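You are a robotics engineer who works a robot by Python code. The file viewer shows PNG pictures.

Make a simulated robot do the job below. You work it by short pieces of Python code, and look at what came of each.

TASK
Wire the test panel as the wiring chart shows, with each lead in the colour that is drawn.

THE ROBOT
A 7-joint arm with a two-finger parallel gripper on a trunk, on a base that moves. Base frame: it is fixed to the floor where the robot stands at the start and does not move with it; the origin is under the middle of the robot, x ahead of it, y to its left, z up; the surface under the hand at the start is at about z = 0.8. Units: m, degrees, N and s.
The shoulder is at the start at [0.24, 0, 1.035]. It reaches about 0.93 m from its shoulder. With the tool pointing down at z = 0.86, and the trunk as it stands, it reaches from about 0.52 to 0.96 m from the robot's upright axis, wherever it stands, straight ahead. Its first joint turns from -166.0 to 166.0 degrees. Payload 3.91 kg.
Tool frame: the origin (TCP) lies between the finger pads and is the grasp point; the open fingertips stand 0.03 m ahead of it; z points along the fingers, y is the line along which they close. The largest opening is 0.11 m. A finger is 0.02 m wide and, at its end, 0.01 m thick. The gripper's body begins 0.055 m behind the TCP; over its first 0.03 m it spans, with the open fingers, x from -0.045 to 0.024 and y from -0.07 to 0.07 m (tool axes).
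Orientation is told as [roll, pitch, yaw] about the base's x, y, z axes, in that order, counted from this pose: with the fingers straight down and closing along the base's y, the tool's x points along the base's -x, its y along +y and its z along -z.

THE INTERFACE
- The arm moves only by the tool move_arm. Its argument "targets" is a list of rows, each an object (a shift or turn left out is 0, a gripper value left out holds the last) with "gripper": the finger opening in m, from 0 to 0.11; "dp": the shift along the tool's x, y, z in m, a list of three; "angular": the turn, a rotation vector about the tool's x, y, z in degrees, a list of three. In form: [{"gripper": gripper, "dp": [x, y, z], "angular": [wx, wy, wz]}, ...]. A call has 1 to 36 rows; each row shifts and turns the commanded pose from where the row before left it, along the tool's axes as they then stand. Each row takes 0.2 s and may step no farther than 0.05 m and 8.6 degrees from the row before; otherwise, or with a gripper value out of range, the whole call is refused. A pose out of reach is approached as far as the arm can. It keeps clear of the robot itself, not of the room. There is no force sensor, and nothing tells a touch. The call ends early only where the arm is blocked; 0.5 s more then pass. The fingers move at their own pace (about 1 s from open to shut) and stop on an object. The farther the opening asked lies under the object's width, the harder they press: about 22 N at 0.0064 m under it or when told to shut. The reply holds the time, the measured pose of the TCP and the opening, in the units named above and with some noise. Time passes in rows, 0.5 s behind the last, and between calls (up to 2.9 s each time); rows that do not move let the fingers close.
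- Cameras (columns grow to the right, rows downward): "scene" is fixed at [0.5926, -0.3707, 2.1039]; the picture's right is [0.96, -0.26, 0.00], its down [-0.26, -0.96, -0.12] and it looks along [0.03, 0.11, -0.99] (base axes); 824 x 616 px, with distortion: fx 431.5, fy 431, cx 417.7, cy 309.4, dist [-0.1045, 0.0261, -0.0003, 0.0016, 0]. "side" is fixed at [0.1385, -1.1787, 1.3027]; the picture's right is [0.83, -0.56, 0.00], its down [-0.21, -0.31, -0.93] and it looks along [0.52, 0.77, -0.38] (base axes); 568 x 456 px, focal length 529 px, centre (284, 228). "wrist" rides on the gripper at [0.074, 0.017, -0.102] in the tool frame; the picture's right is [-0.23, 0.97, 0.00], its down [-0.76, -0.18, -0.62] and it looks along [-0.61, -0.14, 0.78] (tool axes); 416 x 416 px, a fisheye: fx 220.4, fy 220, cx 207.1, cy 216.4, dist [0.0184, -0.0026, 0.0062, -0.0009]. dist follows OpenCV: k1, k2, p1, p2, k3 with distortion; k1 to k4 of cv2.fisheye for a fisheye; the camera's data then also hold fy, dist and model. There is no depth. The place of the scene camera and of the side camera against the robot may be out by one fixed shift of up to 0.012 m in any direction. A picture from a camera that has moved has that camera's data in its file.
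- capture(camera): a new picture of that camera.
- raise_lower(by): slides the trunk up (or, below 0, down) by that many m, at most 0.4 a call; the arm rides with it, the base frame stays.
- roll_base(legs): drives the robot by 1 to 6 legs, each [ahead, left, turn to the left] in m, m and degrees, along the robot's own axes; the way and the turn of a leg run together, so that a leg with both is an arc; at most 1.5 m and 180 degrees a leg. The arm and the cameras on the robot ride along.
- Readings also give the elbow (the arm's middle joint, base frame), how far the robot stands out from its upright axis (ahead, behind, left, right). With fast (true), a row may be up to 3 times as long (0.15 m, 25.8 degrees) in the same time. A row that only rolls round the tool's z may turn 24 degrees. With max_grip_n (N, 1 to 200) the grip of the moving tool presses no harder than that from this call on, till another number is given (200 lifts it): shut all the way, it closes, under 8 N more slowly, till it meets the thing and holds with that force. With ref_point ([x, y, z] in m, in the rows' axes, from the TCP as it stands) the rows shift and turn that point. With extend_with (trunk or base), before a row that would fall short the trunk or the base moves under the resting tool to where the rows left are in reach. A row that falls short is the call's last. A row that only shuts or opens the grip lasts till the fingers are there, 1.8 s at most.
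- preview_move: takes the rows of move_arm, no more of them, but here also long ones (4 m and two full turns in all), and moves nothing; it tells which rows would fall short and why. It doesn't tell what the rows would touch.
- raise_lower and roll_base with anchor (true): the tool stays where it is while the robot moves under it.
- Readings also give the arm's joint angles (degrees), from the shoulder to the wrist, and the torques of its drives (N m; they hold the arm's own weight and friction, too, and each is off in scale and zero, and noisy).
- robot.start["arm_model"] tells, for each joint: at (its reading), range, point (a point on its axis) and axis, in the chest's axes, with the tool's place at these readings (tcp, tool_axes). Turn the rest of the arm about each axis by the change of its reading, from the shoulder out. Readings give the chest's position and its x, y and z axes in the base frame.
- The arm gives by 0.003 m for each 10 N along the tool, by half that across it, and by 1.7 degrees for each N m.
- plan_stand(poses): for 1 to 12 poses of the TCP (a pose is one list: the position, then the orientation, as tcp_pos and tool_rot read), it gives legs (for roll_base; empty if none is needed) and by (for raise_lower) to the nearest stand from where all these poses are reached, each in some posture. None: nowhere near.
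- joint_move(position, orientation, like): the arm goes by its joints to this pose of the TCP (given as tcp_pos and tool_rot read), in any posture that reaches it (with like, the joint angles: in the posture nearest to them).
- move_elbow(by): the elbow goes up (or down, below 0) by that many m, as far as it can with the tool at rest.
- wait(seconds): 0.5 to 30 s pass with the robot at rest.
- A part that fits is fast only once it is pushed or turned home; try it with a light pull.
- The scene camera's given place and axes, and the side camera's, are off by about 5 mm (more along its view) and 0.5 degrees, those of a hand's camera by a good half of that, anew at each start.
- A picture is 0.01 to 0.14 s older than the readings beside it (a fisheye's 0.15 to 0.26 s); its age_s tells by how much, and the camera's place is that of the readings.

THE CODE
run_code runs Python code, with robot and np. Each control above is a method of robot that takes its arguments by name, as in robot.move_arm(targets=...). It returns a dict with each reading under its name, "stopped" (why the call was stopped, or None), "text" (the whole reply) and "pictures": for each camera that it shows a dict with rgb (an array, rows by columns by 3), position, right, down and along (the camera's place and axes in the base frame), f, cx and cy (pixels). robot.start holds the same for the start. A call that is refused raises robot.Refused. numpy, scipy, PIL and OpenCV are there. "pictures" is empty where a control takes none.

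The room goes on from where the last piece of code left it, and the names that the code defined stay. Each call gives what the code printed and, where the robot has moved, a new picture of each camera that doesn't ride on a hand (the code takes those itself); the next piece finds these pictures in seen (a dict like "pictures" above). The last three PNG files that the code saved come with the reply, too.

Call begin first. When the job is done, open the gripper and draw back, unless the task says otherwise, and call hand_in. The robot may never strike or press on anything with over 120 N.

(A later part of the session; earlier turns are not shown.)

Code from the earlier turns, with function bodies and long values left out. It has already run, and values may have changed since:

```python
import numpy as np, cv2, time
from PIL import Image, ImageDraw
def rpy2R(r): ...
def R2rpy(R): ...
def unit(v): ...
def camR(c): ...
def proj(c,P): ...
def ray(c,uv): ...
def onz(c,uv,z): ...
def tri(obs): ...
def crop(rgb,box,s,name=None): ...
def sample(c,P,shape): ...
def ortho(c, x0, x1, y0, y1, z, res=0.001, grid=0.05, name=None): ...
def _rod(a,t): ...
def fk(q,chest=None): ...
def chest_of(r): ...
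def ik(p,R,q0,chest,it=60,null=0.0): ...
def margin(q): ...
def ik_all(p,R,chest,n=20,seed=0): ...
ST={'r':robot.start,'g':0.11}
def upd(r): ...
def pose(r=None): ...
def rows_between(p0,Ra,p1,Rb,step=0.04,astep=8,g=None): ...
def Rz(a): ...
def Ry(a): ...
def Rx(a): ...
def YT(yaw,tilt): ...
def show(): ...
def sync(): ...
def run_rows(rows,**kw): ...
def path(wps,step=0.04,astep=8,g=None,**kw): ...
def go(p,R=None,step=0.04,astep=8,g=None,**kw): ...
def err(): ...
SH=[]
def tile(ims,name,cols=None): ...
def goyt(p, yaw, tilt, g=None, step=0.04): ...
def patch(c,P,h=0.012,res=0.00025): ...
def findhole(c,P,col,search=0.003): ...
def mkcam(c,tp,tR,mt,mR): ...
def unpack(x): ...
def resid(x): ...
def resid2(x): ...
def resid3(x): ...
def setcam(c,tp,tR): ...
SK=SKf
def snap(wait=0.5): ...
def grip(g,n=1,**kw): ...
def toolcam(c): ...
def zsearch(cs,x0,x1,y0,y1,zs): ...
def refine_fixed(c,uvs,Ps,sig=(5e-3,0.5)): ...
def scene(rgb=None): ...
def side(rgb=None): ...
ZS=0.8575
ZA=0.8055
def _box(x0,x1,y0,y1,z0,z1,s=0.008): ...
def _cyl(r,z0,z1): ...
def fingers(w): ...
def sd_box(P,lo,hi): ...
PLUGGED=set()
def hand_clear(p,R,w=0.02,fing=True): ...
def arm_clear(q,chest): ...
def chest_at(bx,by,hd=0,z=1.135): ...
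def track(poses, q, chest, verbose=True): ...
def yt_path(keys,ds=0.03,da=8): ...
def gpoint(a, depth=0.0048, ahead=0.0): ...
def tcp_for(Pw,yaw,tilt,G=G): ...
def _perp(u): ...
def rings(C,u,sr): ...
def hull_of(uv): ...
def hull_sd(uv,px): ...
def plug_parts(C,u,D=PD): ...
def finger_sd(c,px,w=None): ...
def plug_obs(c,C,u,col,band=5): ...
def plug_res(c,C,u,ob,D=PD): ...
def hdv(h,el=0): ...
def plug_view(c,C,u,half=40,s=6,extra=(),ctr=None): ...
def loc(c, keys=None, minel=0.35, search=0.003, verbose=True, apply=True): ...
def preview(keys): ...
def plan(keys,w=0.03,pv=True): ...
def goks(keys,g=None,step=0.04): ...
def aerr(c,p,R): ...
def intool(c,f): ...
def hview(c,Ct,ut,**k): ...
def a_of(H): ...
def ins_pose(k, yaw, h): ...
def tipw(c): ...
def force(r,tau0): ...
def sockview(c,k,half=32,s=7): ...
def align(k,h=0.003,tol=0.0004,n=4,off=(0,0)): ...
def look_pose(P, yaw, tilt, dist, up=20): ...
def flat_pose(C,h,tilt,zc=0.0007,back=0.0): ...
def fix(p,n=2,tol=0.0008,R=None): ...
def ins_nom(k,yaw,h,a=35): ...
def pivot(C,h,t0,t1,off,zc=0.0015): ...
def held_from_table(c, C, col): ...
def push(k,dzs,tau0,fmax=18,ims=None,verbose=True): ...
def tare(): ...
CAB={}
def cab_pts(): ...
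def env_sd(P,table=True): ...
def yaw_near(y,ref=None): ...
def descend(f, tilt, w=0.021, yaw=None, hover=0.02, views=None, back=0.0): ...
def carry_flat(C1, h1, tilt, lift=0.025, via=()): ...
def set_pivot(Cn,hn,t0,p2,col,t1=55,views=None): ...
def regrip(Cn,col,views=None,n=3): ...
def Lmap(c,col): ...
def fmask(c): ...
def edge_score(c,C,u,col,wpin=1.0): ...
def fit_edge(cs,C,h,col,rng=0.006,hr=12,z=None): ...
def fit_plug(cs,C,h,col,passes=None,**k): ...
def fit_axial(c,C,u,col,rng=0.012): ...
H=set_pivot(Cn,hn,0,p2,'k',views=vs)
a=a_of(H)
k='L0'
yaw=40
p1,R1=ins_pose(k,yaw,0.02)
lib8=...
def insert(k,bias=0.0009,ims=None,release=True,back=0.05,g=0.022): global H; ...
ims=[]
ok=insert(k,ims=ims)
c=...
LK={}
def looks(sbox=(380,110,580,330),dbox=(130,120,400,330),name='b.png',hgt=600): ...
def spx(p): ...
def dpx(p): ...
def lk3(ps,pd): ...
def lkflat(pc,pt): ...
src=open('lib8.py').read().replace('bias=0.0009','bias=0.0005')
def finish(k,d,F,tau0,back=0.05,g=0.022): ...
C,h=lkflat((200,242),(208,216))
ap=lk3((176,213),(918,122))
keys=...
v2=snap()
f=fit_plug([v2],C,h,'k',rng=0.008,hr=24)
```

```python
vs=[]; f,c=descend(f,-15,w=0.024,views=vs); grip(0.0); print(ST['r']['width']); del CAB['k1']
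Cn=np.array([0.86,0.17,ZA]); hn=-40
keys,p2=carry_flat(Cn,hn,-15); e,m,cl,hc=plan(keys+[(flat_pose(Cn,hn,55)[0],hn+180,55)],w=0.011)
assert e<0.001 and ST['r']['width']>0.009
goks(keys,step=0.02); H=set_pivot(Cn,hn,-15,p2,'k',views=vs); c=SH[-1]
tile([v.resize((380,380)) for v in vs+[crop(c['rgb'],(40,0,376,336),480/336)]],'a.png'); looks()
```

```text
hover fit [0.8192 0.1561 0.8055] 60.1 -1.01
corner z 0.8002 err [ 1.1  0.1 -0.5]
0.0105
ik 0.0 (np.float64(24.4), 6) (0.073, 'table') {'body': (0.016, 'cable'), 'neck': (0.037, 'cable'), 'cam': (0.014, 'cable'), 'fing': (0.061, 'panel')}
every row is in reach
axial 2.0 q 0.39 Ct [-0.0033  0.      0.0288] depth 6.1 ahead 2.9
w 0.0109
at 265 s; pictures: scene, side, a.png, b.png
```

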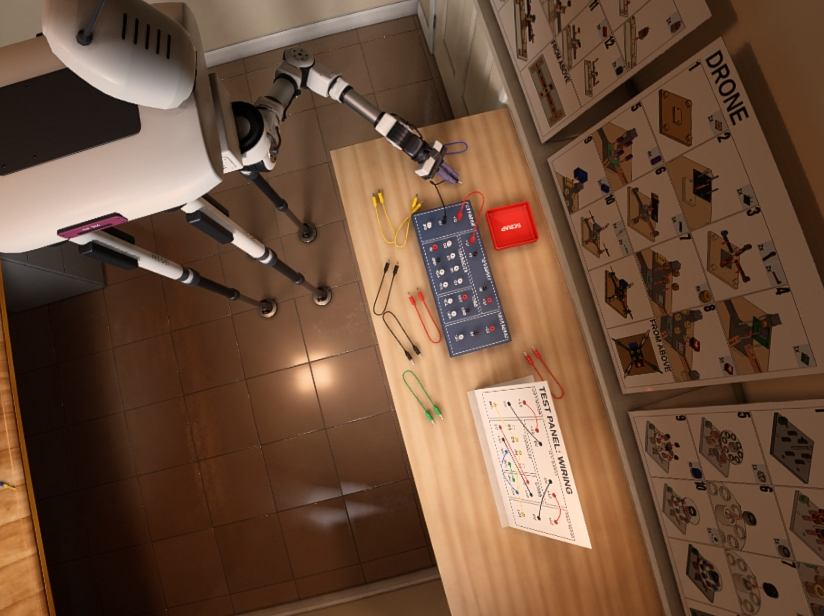

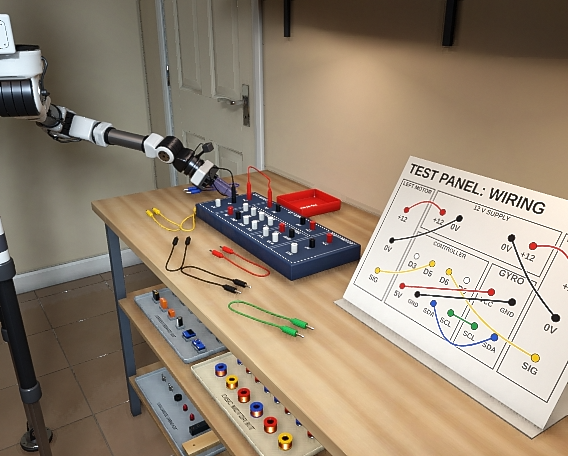

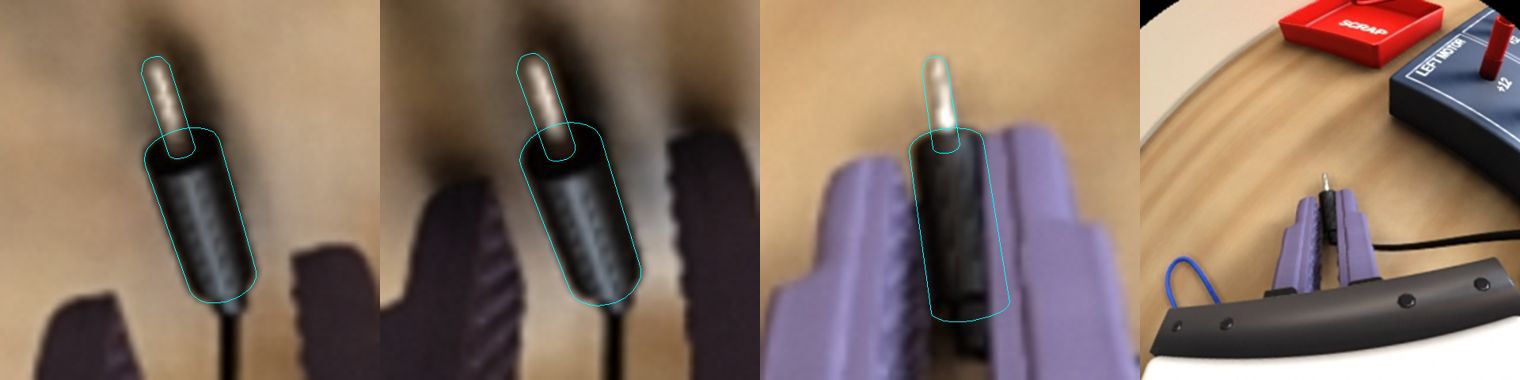

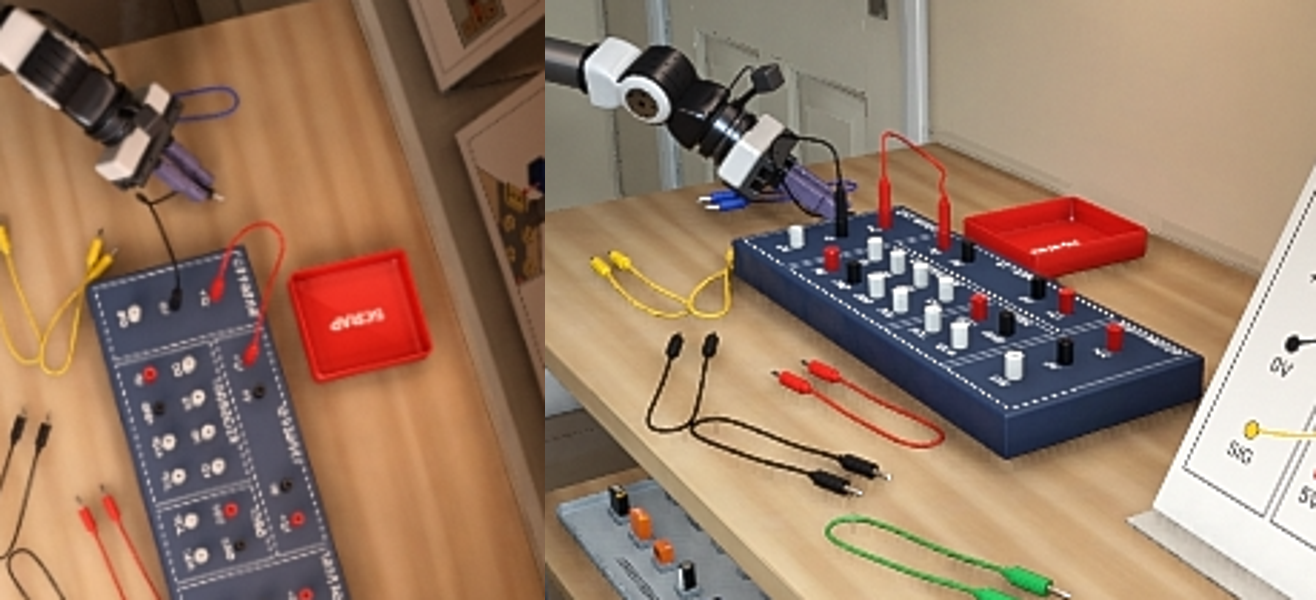

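```python
a=a_of(H); k='S0L'; yaw=15; p1,R1=ins_pose(k,yaw,0.02)
keys=[(ST['cp']+[0,0,0.06],140,50),([0.87,0.16,0.99],120,20),([0.89,0.04,1.03],70,-10),([0.88,-0.08,1.0],25,-30),(p1,yaw,-a)]
plan(keys,w=0.011); goks(keys,step=0.02); c=snap(); loc(c); show()
tile([sockview(c,k,half=40,s=6),crop(c['rgb'],(40,0,376,336),480/336)],'a.png'); looks()
```

```text
ik 0.0 (np.float64(18.9), 6) (0.12, 'table') {'body': (0.053, 'table'), 'neck': (0.087, 'table'), 'cam': (0.093, 'posts'), 'fing': (0.023, 'posts')}
every row is in reach
loc 7 [-0.46  0.08 -0.17  0.04  0.01 -0.03] rms px 0.09
t 273.8 p [ 0.8286 -0.1044  0.9287] rot [-0.1, -34.9, 15.1] w 0.0109 q [2.0, 106.5, 113.1, 94.2, 108.2, 78.8, 64.9] elb [0.6812, 0.2002, 1.2323] chest [0.2308, 0.2465, 1.1407]
at 274 s; pictures: scene, side, a.png, b.png
```

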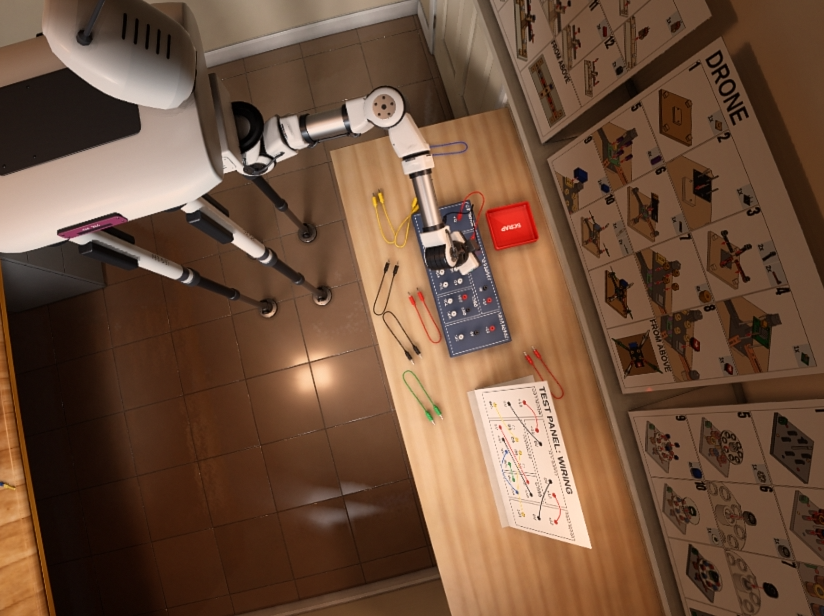

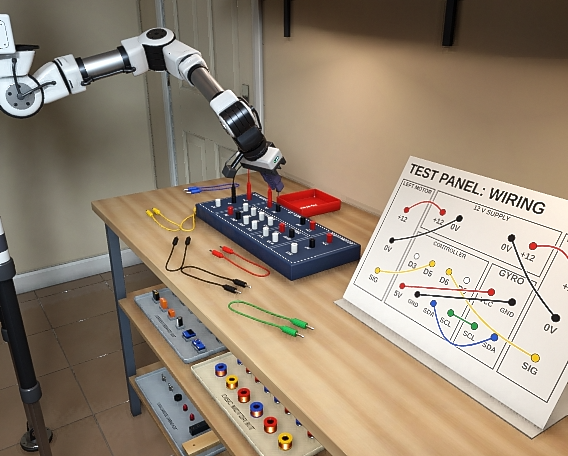

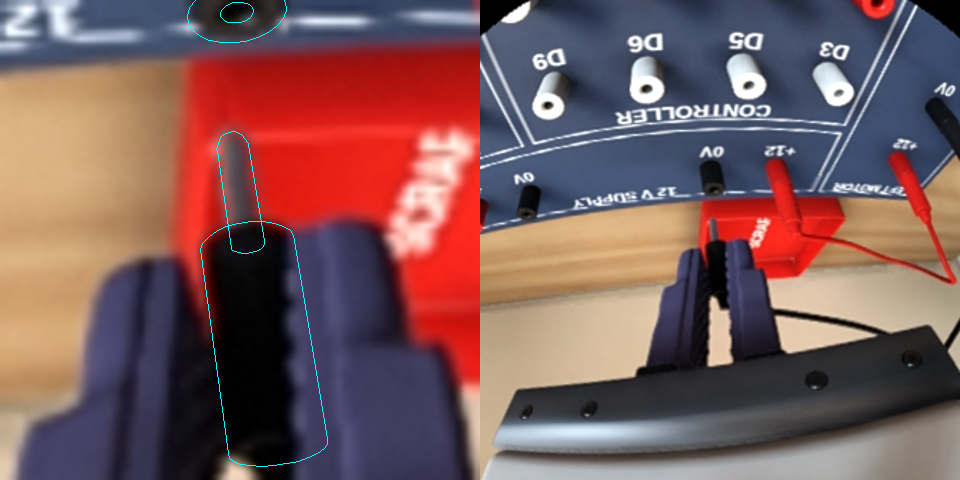

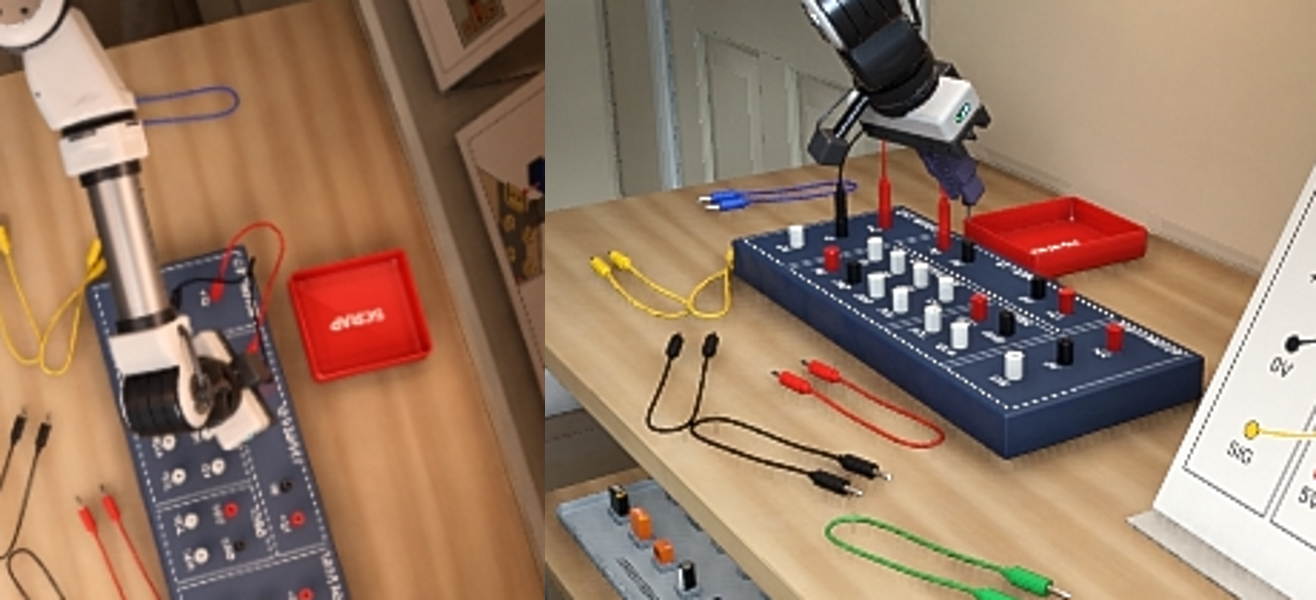

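```python
ims=[]; ok=insert(k,ims=ims,g=0.02)
if ok: goyt(ST['cp']+[-0.10,-0.03,0.06],15,-20); c=snap(); ims.append(crop(c['rgb'],(40,0,376,336),380/336)); looks()
tile(ims,'a.png')
```

```text
tip err [ 0.54  0.2  -1.38] axis [-0.006 -0.003 -1.   ]
tip err [-0.05  0.33 -0.15] axis [-0.006 -0.002 -1.   ]
  tip [ 0.6 -0.1 -1.9] F [ 0.1 -0.1  0.1]
  tip [ 0.6  0.4 -4.7] F [ 1.8 -0.2  2.8]
  tip [ 0.7  0.5 -9.8] F [0.  0.4 5.1]
  tip [  0.7   0.5 -11.1] F [-0.1  0.8  9.1]
  tip [  0.7   0.5 -12.3] F [-0.5  1.2 12.7]
  tip [  0.8   0.4 -16.1] F [-0.2  0.9 10.1]
  tip [  0.7   0.5 -16.2] F [ 1.2  0.4 13.5]
  tip [  0.7   0.4 -16.2] F [ 1.5  2.2 17.5]
pull test: moved 0.1 mm at -0.1 N OK
at 294 s; pictures: scene, side, b.png, a.png
```

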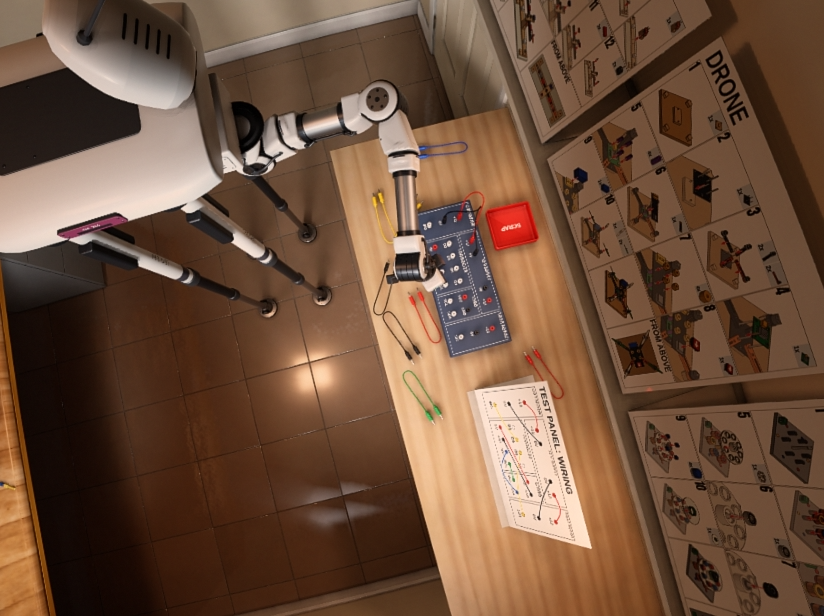

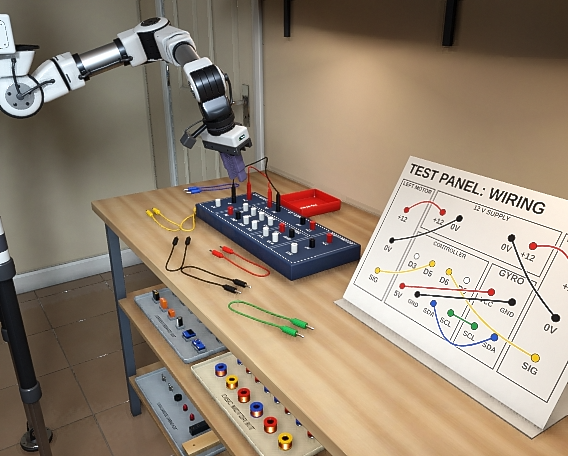

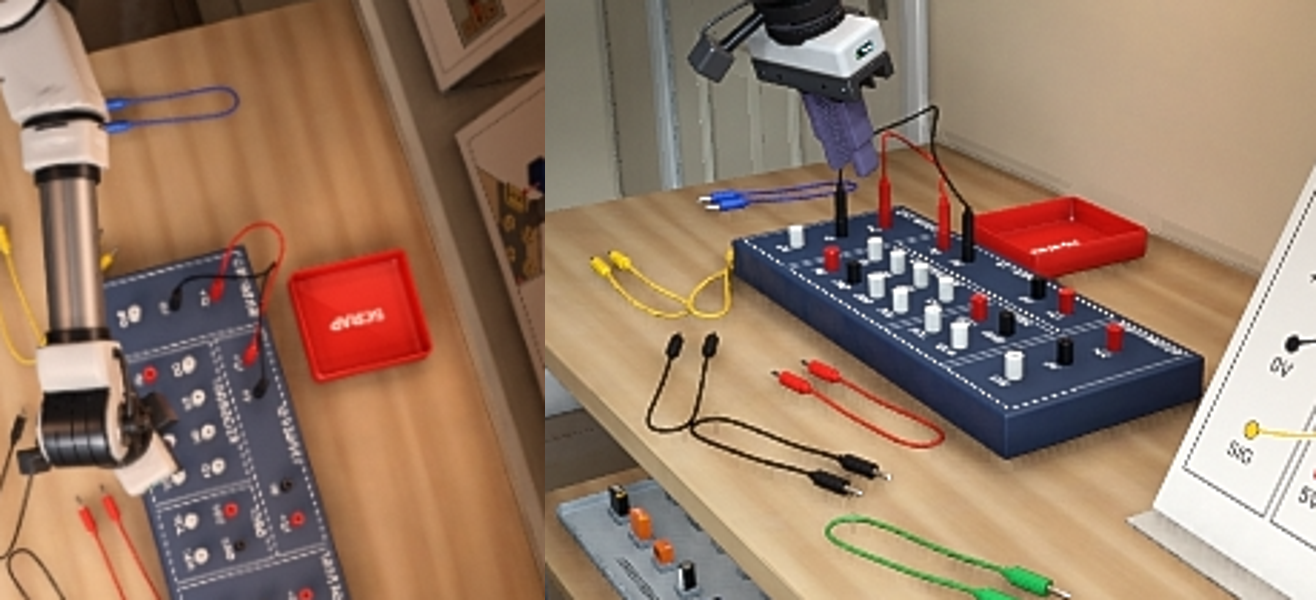

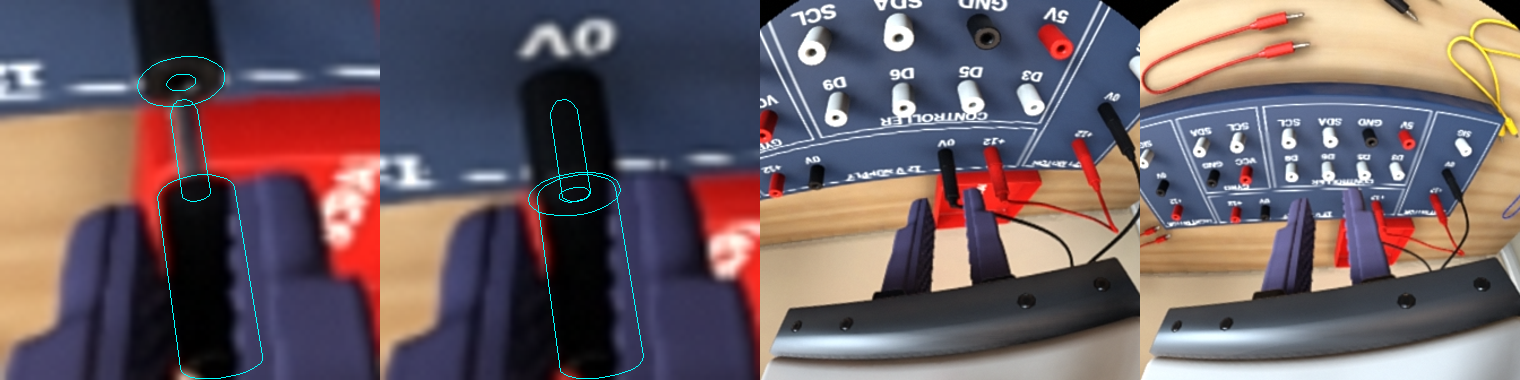

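```python
def finish(k,d,F,tau0,back=0.05,g=0.022):
    up=F[2]/2150+0.0012; tot=0
    for i in range(3):
        c,d2,F2=push(k,[-up],tau0,verbose=False); up=0.001
        if F2[2]<-1.8: break
    ok=abs(d2[2]-d[2])<0.9
    print('pull test: moved %.1f mm at %.1f N'%(d2[2]-d[2],F2[2]),'OK' if ok else 'CHECK')
    go(ST['cp']+[0,0,-0.003],step=0.003); grip(g); PLUGGED.add(k)
    go(ST['cp']-ST['cR'][:,2]*back,step=0.015); return snap()
ap=lk3((274,264),(935,106)); print(ap)
CAB['k1']=[[0.785,0.027,0.89],[0.80,0.03,0.94],ap,[0.86,-0.03,0.945],[0.847,-0.096,0.89]]
keys=[([0.64,0.10,1.0],90,0),([0.64,0.17,0.92],90,0)]; plan(keys); goks(keys,g=0.06); c=snap(); show()
ortho(c,0.54,0.78,-0.04,0.22,0.804,0.00033,0.02,'a.png')
```

```text
[0.8802 0.0104 0.9553]
ik 0.0 (np.float64(8.0), 4) (0.22, 'cable') {'body': (0.13, 'cable'), 'neck': (0.188, 'cable'), 'cam': (0.177, 'panel'), 'fing': (0.098, 'panel')}
every row is in reach
t 297.9 p [0.6384 0.1651 0.9191] rot [0.3, -0.1, 90.1] w 0.0597 q [-53.9, 101.1, 96.3, 138.9, 87.0, 77.5, 5.9] elb [0.5717, 0.5117, 1.2024] chest [0.2313, 0.246, 1.1364]
at 298 s; pictures: scene, side, a.png
```

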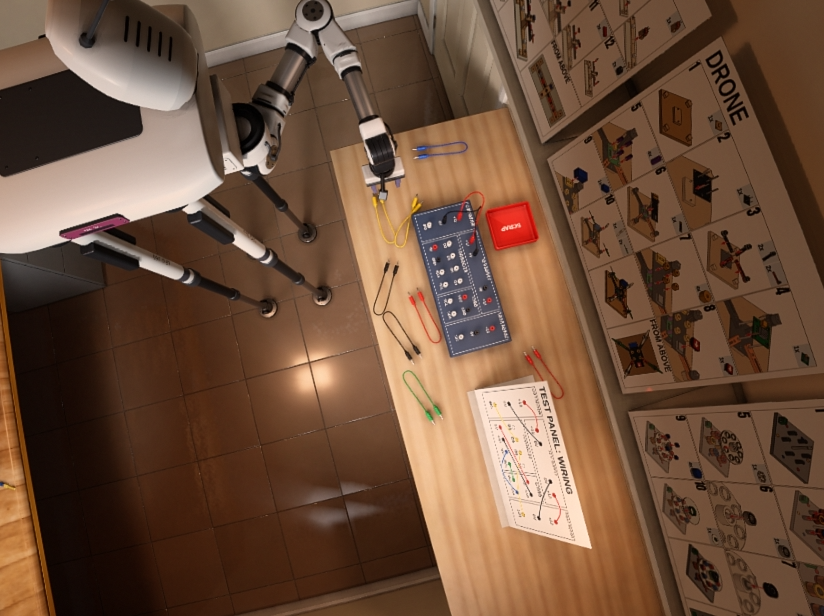

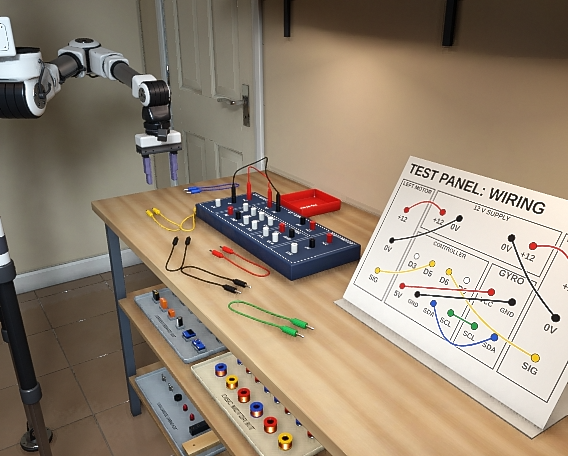

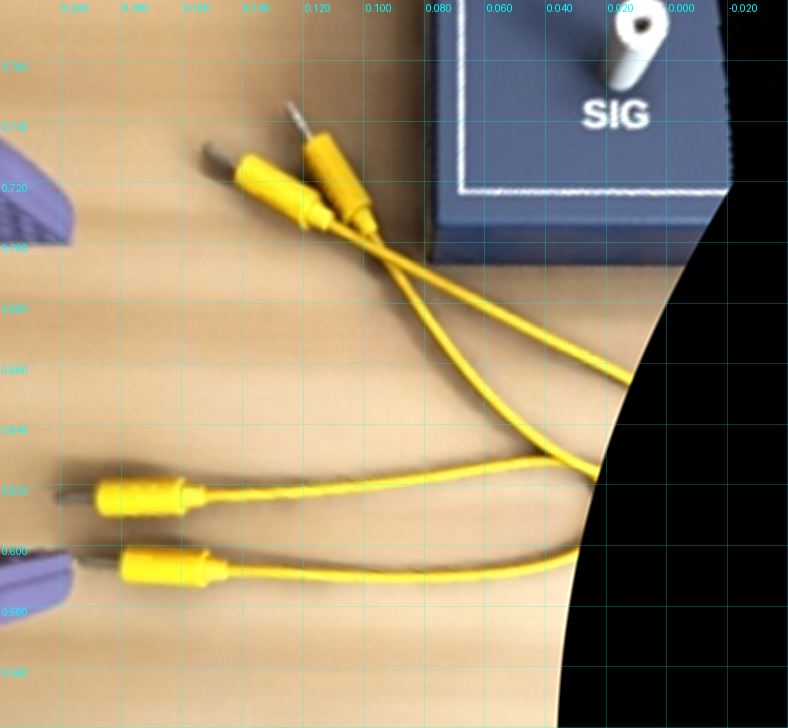

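```python
f=fit_plug([c],[0.7165,0.1275],60,'y'); print(f); h=f['h']
p,R=flat_pose(f['C']+f['u']*0.028,h,-10)
keys=[([0.70,0.20,0.93],h+180,0),(p+[0,0,0.025],h+180,-10)]; plan(keys); goks(keys,g=0.016); c=snap()
f=fit_plug([c],f['C'],h,'y'); print(f); vs=[plug_view(c,f['C'],f['u'])]; h=f['h']
off=ST['cp']-c['P']; p,R=flat_pose(f['C']+f['u']*0.028,h,-10,zc=0.0015); go(p+off,R,step=0.008); c=snap(); off=ST['cp']-c['P']; print(c['P']-p)
p,R=flat_pose(f['C']+f['u']*0.001,h,-10,zc=0.001); go(p+off,R,step=0.005); c=snap(); vs.append(plug_view(c,f['C'],f['u'])); ST['yt']=(h+180,-10)
grip(0.0); c=snap(); print(c['w']); vs.append(plug_view(c,f['C'],f['u'])); tile(vs,'a.png')
```

```text
{'C': array([0.7168, 0.1293, 0.8055]), 'h': 52.04013797804497, 'u': array([0.6151, 0.7884, 0.    ]), 'rms': -0.25017980486154556, 'col': 'y'}
ik 0.0 (np.float64(8.5), 4) (0.134, 'cable') {'body': (0.058, 'cable'), 'neck': (0.106, 'cable'), 'cam': (0.128, 'table'), 'fing': (0.047, 'panel')}
every row is in reach
{'C': array([0.7172, 0.1272, 0.8055]), 'h': 58.03121537475983, 'u': array([0.5295, 0.8483, 0.    ]), 'rms': -0.4870739596348116, 'col': 'y'}
[-0.0023  0.0004  0.0002]
0.011
at 309 s; pictures: scene, side, a.png
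```

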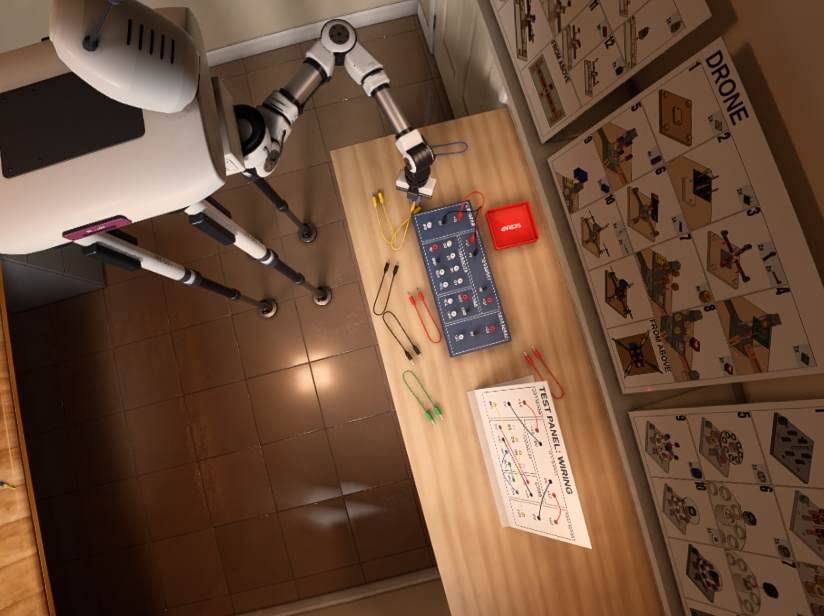

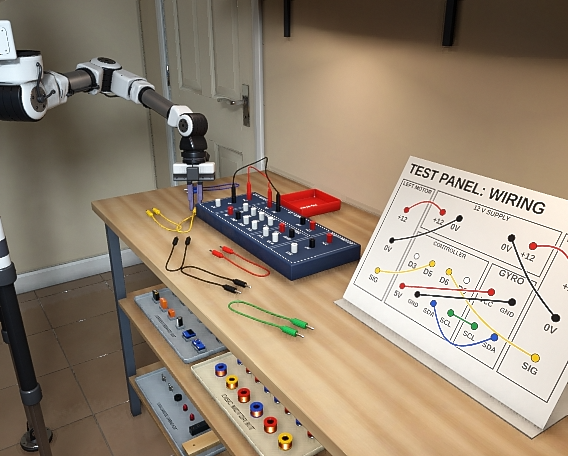

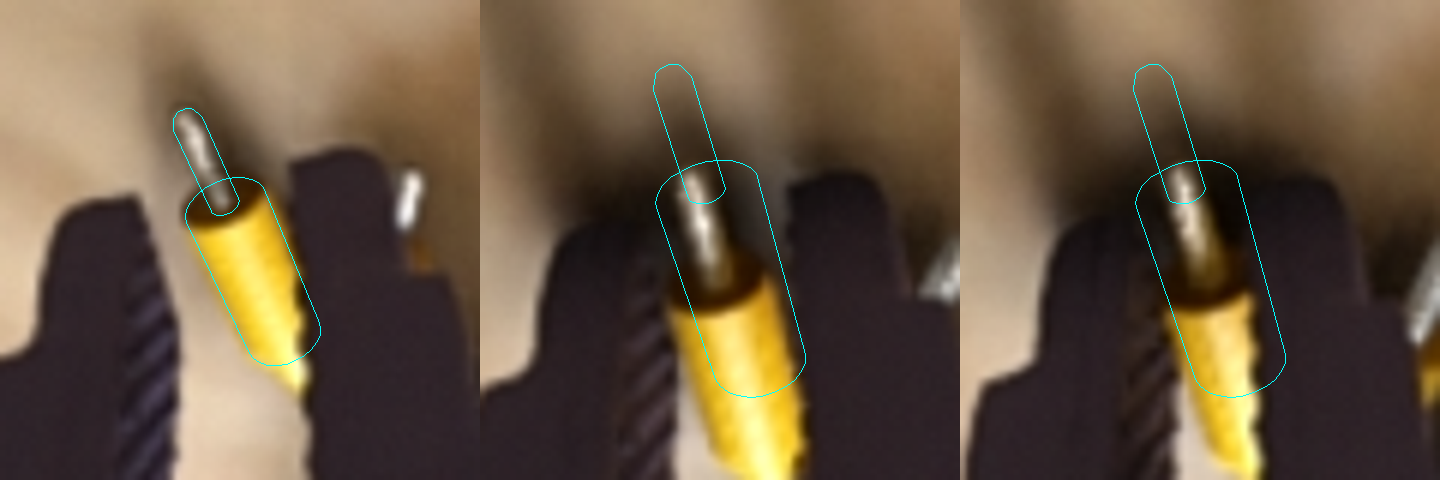

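```python
s_,q_=fit_axial(c,f['C']-f['u']*0.013,f['u'],'y'); sh=-0.013+s_-0.001; print(sh,q_)
Cn=np.array([0.86,0.175,ZA]); hn=-35
keys,p2=carry_flat(Cn,hn,-10,via=[([0.78,0.21,0.85],200,-10)]); e,m,cl,hc=plan(keys+[(flat_pose(Cn+hdv(hn)*sh,hn,55)[0],hn+180,55)],w=0.011)
assert e<0.001
goks(keys,step=0.02); vs=[]; c=snap(); vs.append(plug_view(c,Cn+hdv(hn)*sh,hdv(hn)))
H=set_pivot(Cn+hdv(hn)*sh,hn,-10,p2,'y',views=vs); c=SH[-1]
tile([v.resize((380,380)) for v in vs+[crop(c['rgb'],(40,0,376,336),480/336)]],'a.png'); looks((350,110,550,330))
```

```text
-0.013199999999999965 0.4086914993091043
ik 0.0 (np.float64(25.0), 4) (0.062, 'table') {'body': (0.021, 'table'), 'neck': (0.051, 'cable'), 'cam': (0.025, 'cable'), 'fing': (0.034, 'panel')}
every row is in reach
axial -8.2 q 0.36 Ct [-0.0104  0.      0.0208] depth 4.9 ahead -7.8
w 0.0109
axial -5.8 q 0.38 Ct [-0.009   0.      0.0228] depth 4.9 ahead -5.3
w 0.0104
axial -2.6 q 0.37 Ct [-0.0075 -0.      0.0236] depth 5.7 ahead -3.8
w 0.011
at 328 s; pictures: scene, side, a.png, b.png
```

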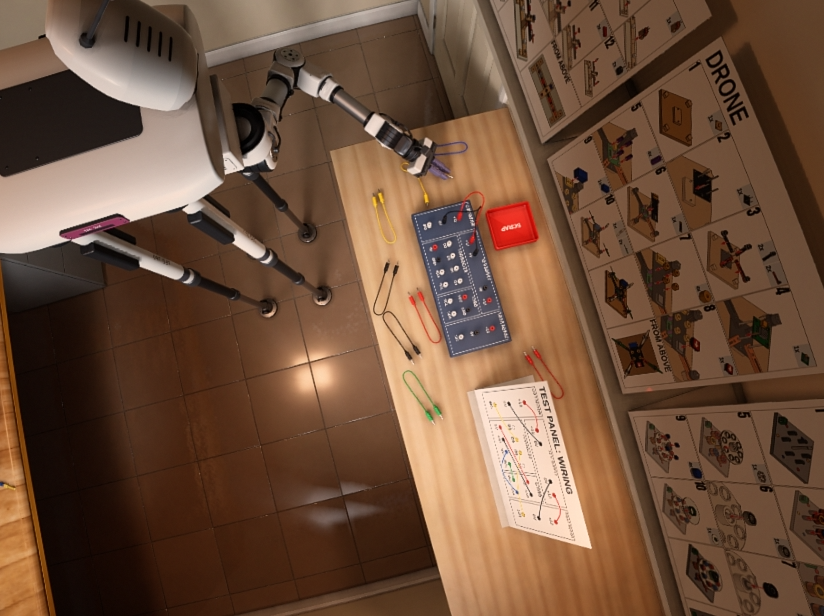

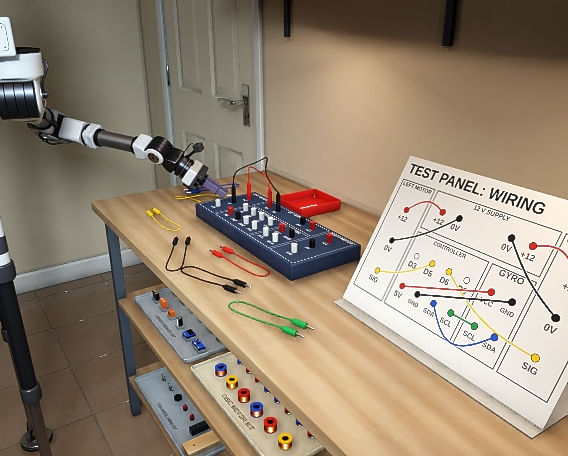

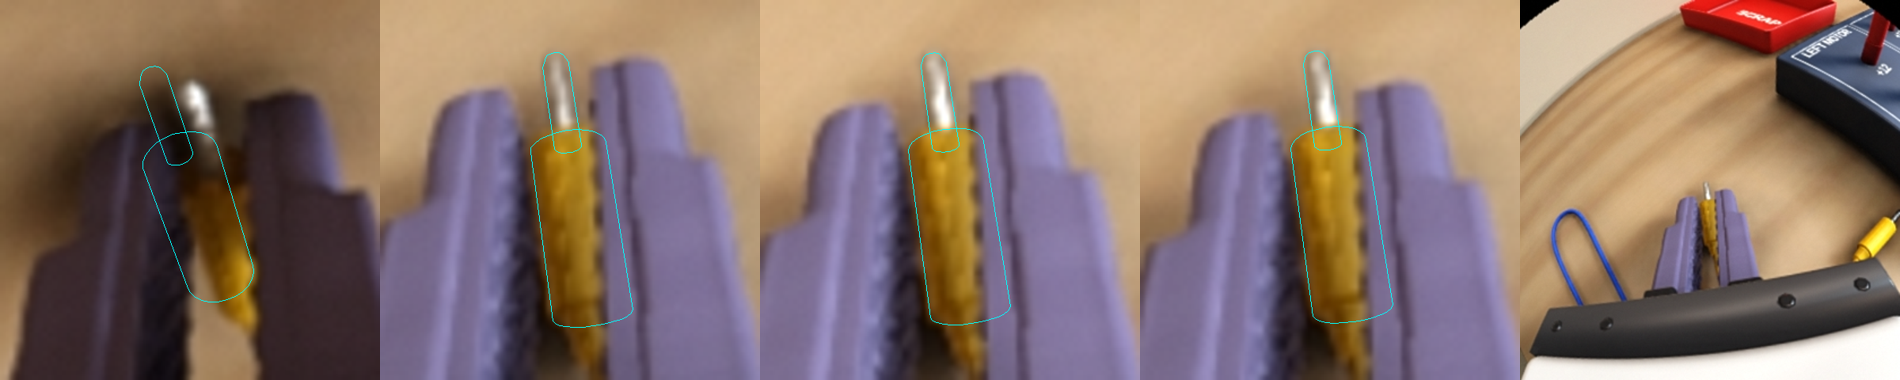

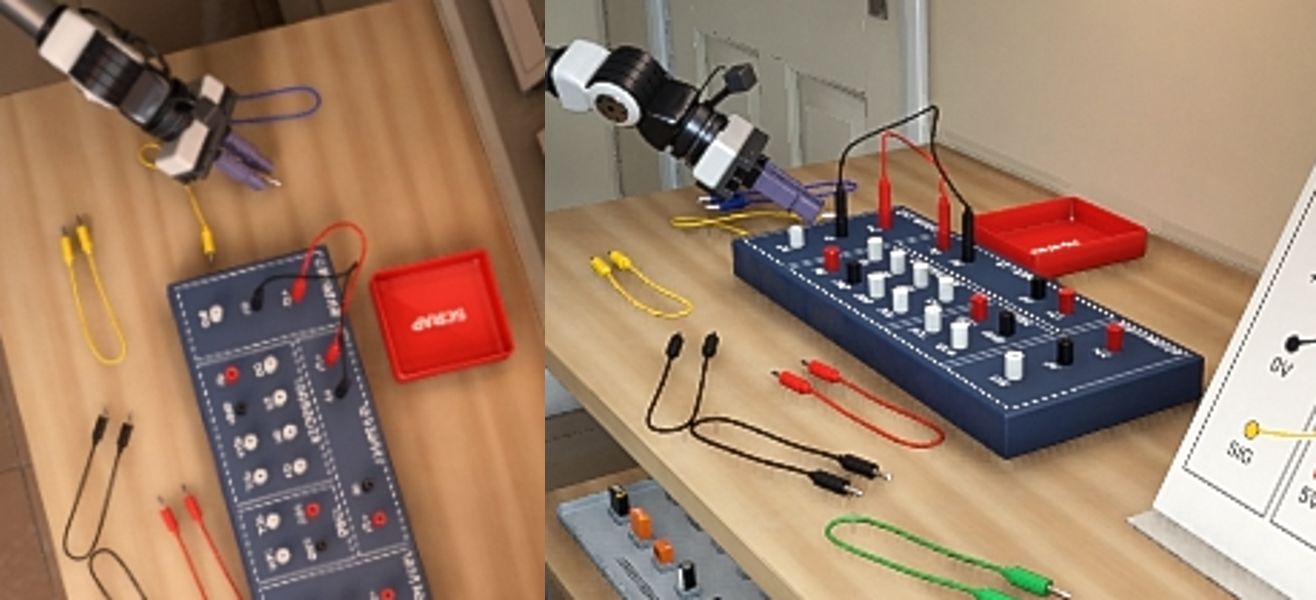

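```python
a=a_of(H); k='LSIG'; yaw=40; p1,R1=ins_pose(k,yaw,0.015)
keys=[(ST['cp']+[0,0,0.04],145,50),([0.78,0.17,0.90],110,15),([0.73,0.08,0.925],60,-25),(p1,yaw,-a)]
e,m,cl,hc=plan(keys,w=0.011); assert e<0.001
goks(keys,step=0.02); c=snap(); loc(c); show()
tile([sockview(c,k,half=40,s=6),crop(c['rgb'],(40,0,376,336),480/336)],'a.png'); looks((350,110,550,330))
```

```text
ik 0.0 (np.float64(18.4), 6) (0.11, 'table') {'body': (0.026, 'cable'), 'neck': (0.077, 'table'), 'cam': (0.071, 'cable'), 'fing': (0.029, 'posts')}
every row is in reach
loc 6 [-0.36  0.57  0.16  0.02  0.03  0.04] rms px 0.21
t 335.9 p [0.7199 0.0104 0.9176] rot [-0.1, -35.2, 40.1] w 0.0105 q [-7.3, 110.0, 111.3, 117.6, 100.2, 92.2, 31.1] elb [0.6745, 0.2524, 1.2478] chest [0.2305, 0.2471, 1.1351]
at 337 s; pictures: scene, side, a.png, b.png
```

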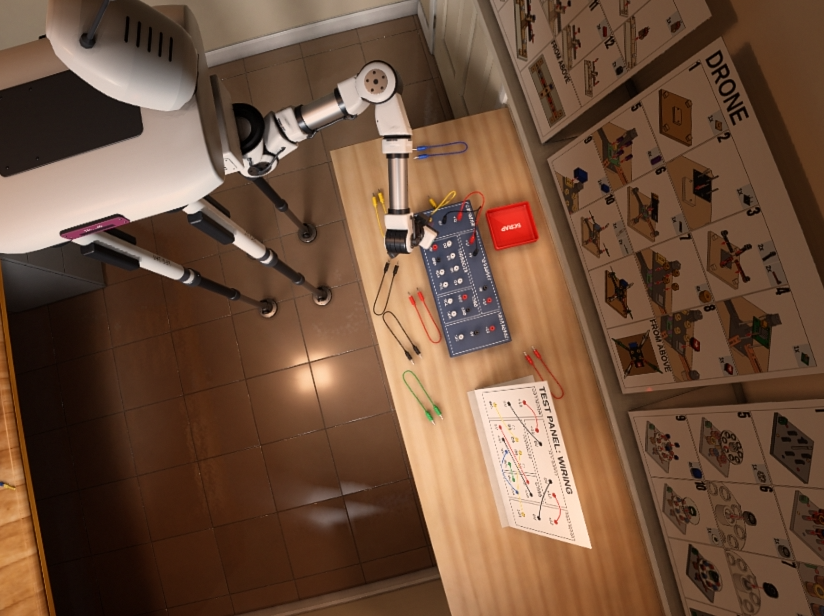

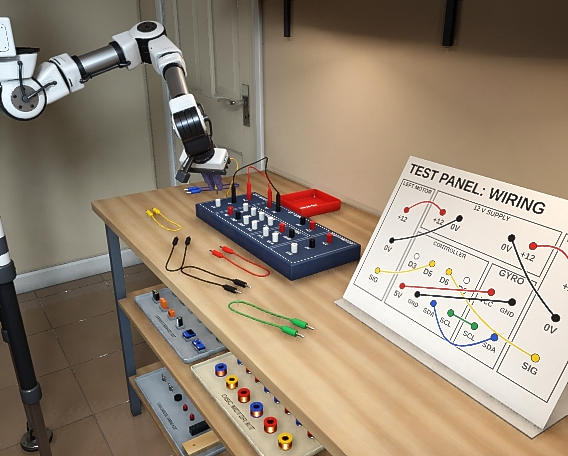

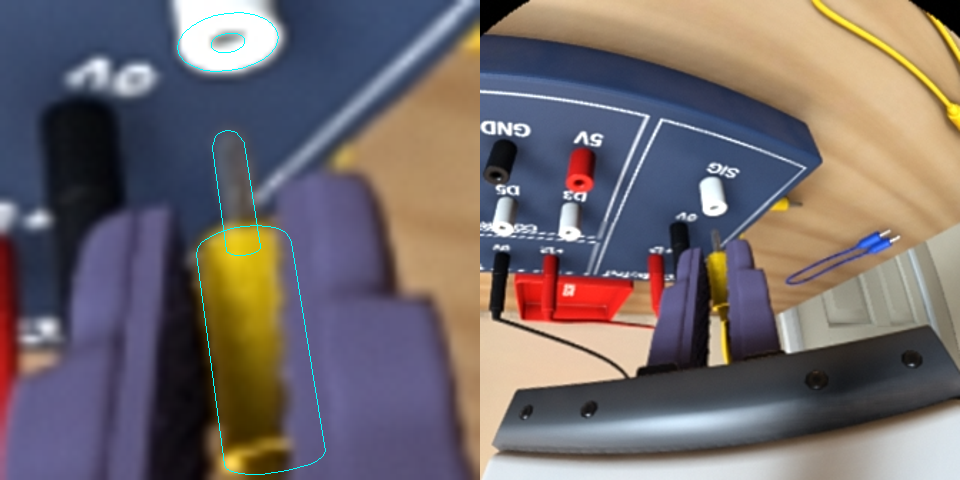

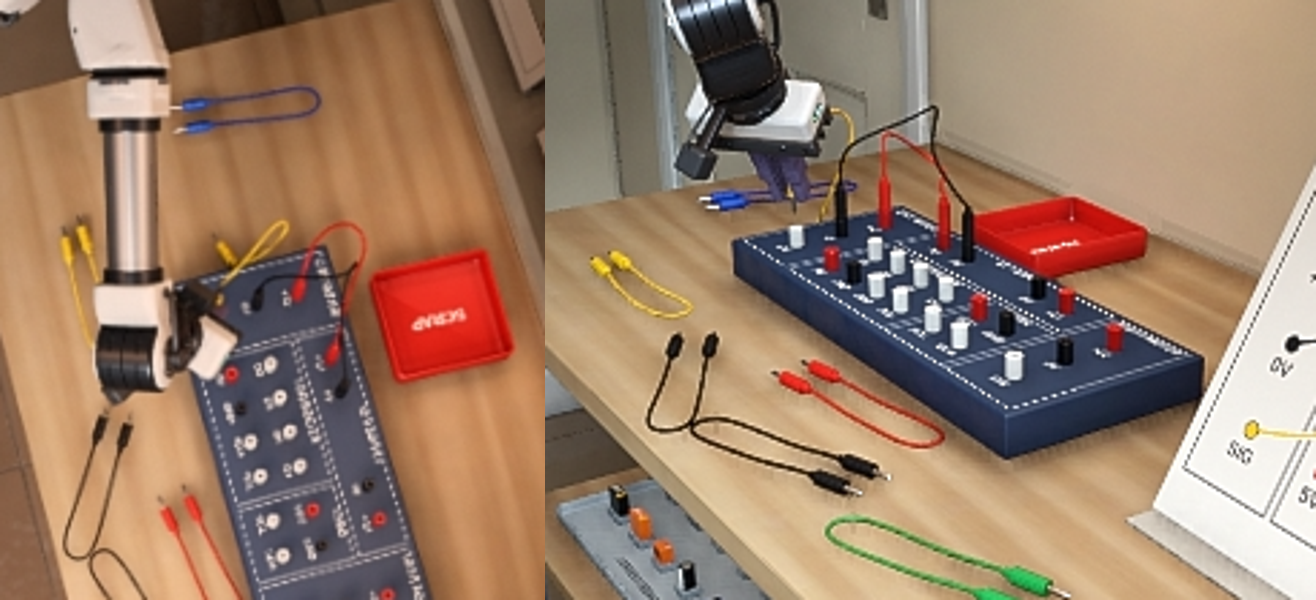

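```python
ims=[]; ok=insert(k,ims=ims,g=0.022)
if ok: goyt(ST['cp']+[-0.06,0.0,0.06],40,-20); c=snap(); ims.append(crop(c['rgb'],(40,0,376,336),380/336)); looks((350,110,550,330))
tile(ims,'a.png')
```

```text
tip err [-0.24  0.35 -2.11] axis [-0.001 -0.001 -1.   ]
tip err [ 0.46  0.07 -0.7 ] axis [-0.001 -0.003 -1.   ]
  tip [ 0.1  0.5 -3. ] F [1.1 0.1 1.3]
  tip [ 0.1  0.5 -5.2] F [ 2.7 -0.   4.5]
  tip [  0.3   0.5 -10.3] F [-0.   0.4  7.2]
  tip [  0.2   0.5 -13.4] F [-1.8  1.1  8.9]
  tip [  0.2   0.7 -15.5] F [0.3 0.1 9.3]
  tip [  0.1   0.6 -15.8] F [ 0.6  0.6 12.3]
  tip [  0.3   0.6 -15.9] F [ 0.6  1.5 19.7]
pull test: moved 0.3 mm at -9.3 N OK
at 357 s; pictures: scene, side, b.png, a.png
```

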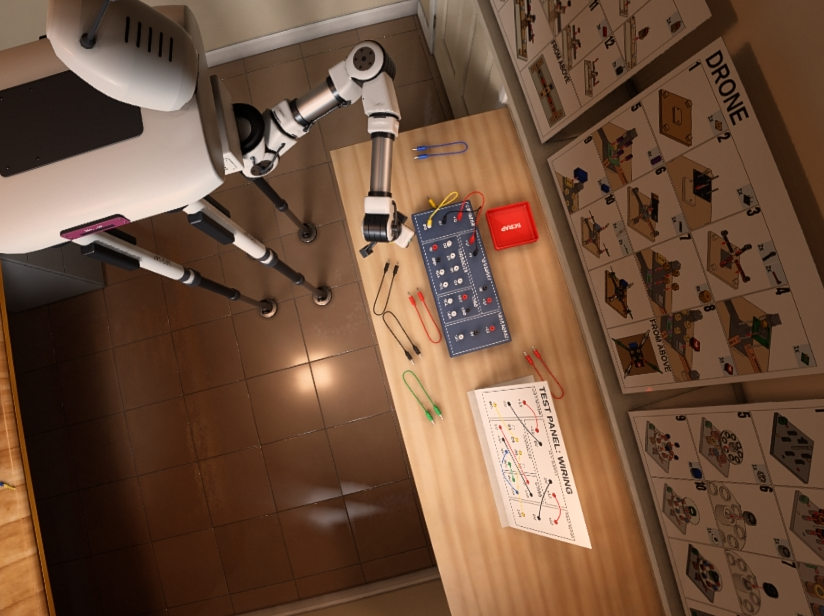

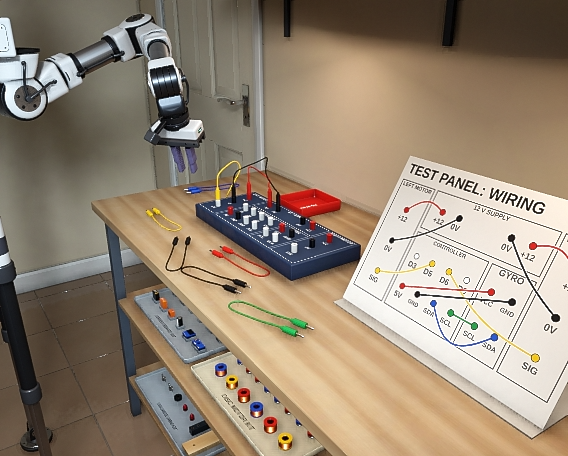

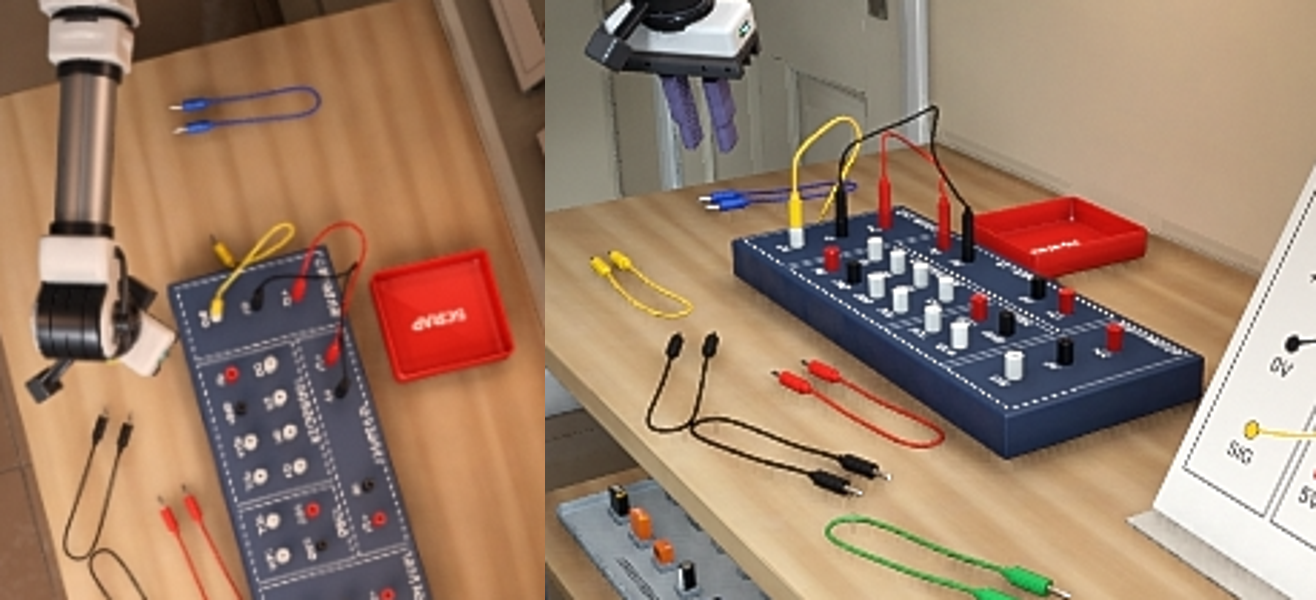

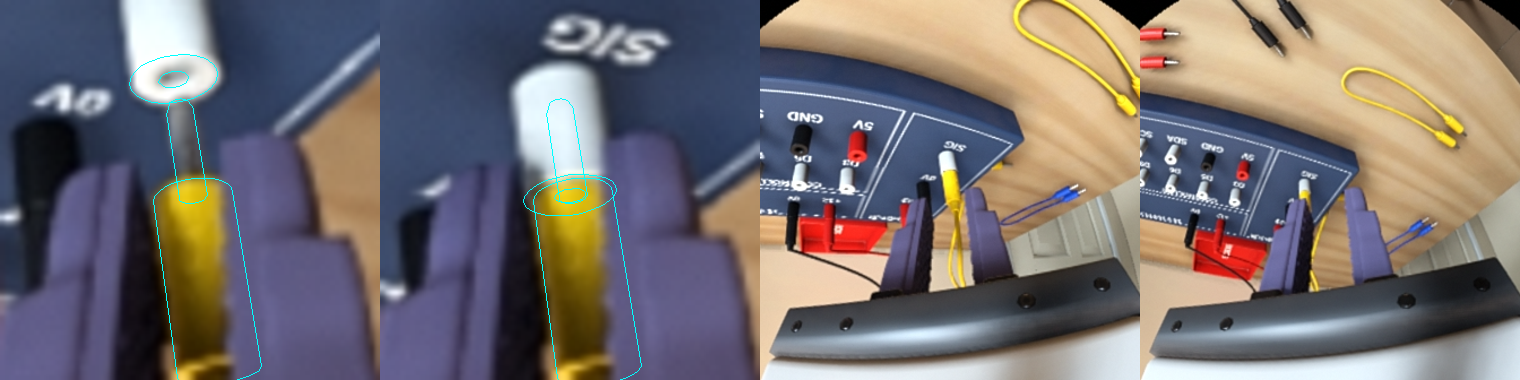

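```python
def finish(k,d,F,tau0,back=0.05,g=0.022):
    up=F[2]/3000; tot=0
    for i in range(6):
        c,d2,F2=push(k,[-up],tau0,verbose=False); up=max(0.001,(F2[2]+2)/3500)
        if F2[2]<-1.5: break
    ok=abs(d2[2]-d[2])<0.9
    print('pull test: moved %.1f mm at %.1f N'%(d2[2]-d[2],F2[2]),'OK' if ok else 'CHECK')
    go(ST['cp']+[0,0,-0.004],step=0.003); grip(g); PLUGGED.add(k)
    go(ST['cp']-ST['cR'][:,2]*back,step=0.015); return snap()
C,h=lkflat((224,253),(212,235)); ap=lk3((292,226),(852,119)); print(C,h,ap)
CAB['y1']=[[0.737,0.027,0.89],[0.76,0.035,0.93],ap,(ap+C)/2+[0,-0.01,0],C-hdv(h)*0.02]
keys=[([0.66,0.10,1.03],60,0),([0.72,0.26,0.97],180,0),([0.72,0.26,0.93],h+180,0),(np.r_[C[:2]+0.05*hdv(h)[:2],0.86],h+180,-20)]
e,m,cl,hc=plan(keys); assert e<0.001
goks(keys,g=0.024); v2=snap(); show()
f=fit_plug([v2],C,h,'y',rng=0.008,hr=24); print(f)
tile([plug_view(v2,f['C'],f['u']),crop(v2['rgb'],(40,0,376,336),480/336)],'a.png')
p,R=flat_pose(f['C'],f['h'],-20); print(hand_clear(p,R,0.02))
```

```text
[0.771  0.1121 0.8055] 106.8433821984551 [0.8293 0.0765 0.9357]
ik 0.0 (np.float64(2.8), 7) (0.15, 'cable') {'body': (0.071, 'cable'), 'neck': (0.11, 'cable'), 'cam': (0.113, 'table'), 'fing': (0.054, 'panel')}
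every row is in reach
t 367.3 p [0.7539 0.1547 0.8614] rot [-0.2, -20.2, -73.3] w 0.0235 q [-56.0, 93.1, 105.1, 121.4, 91.8, 55.7, -171.1] elb [0.5608, 0.524, 1.1485] chest [0.2304, 0.2471, 1.1369]
{'C': array([0.7699, 0.1048, 0.8055]), 'h': 107.18158450328615, 'u': array([-0.2954,  0.9554,  0.    ]), 'rms': -0.4915101873154093, 'col': 'y'}
{'body': (0.016, 'cable'), 'neck': (0.056, 'cable'), 'cam': (0.085, 'table'), 'fing': (0.004, 'cable')}
at 367 s; pictures: scene, side, a.png
```

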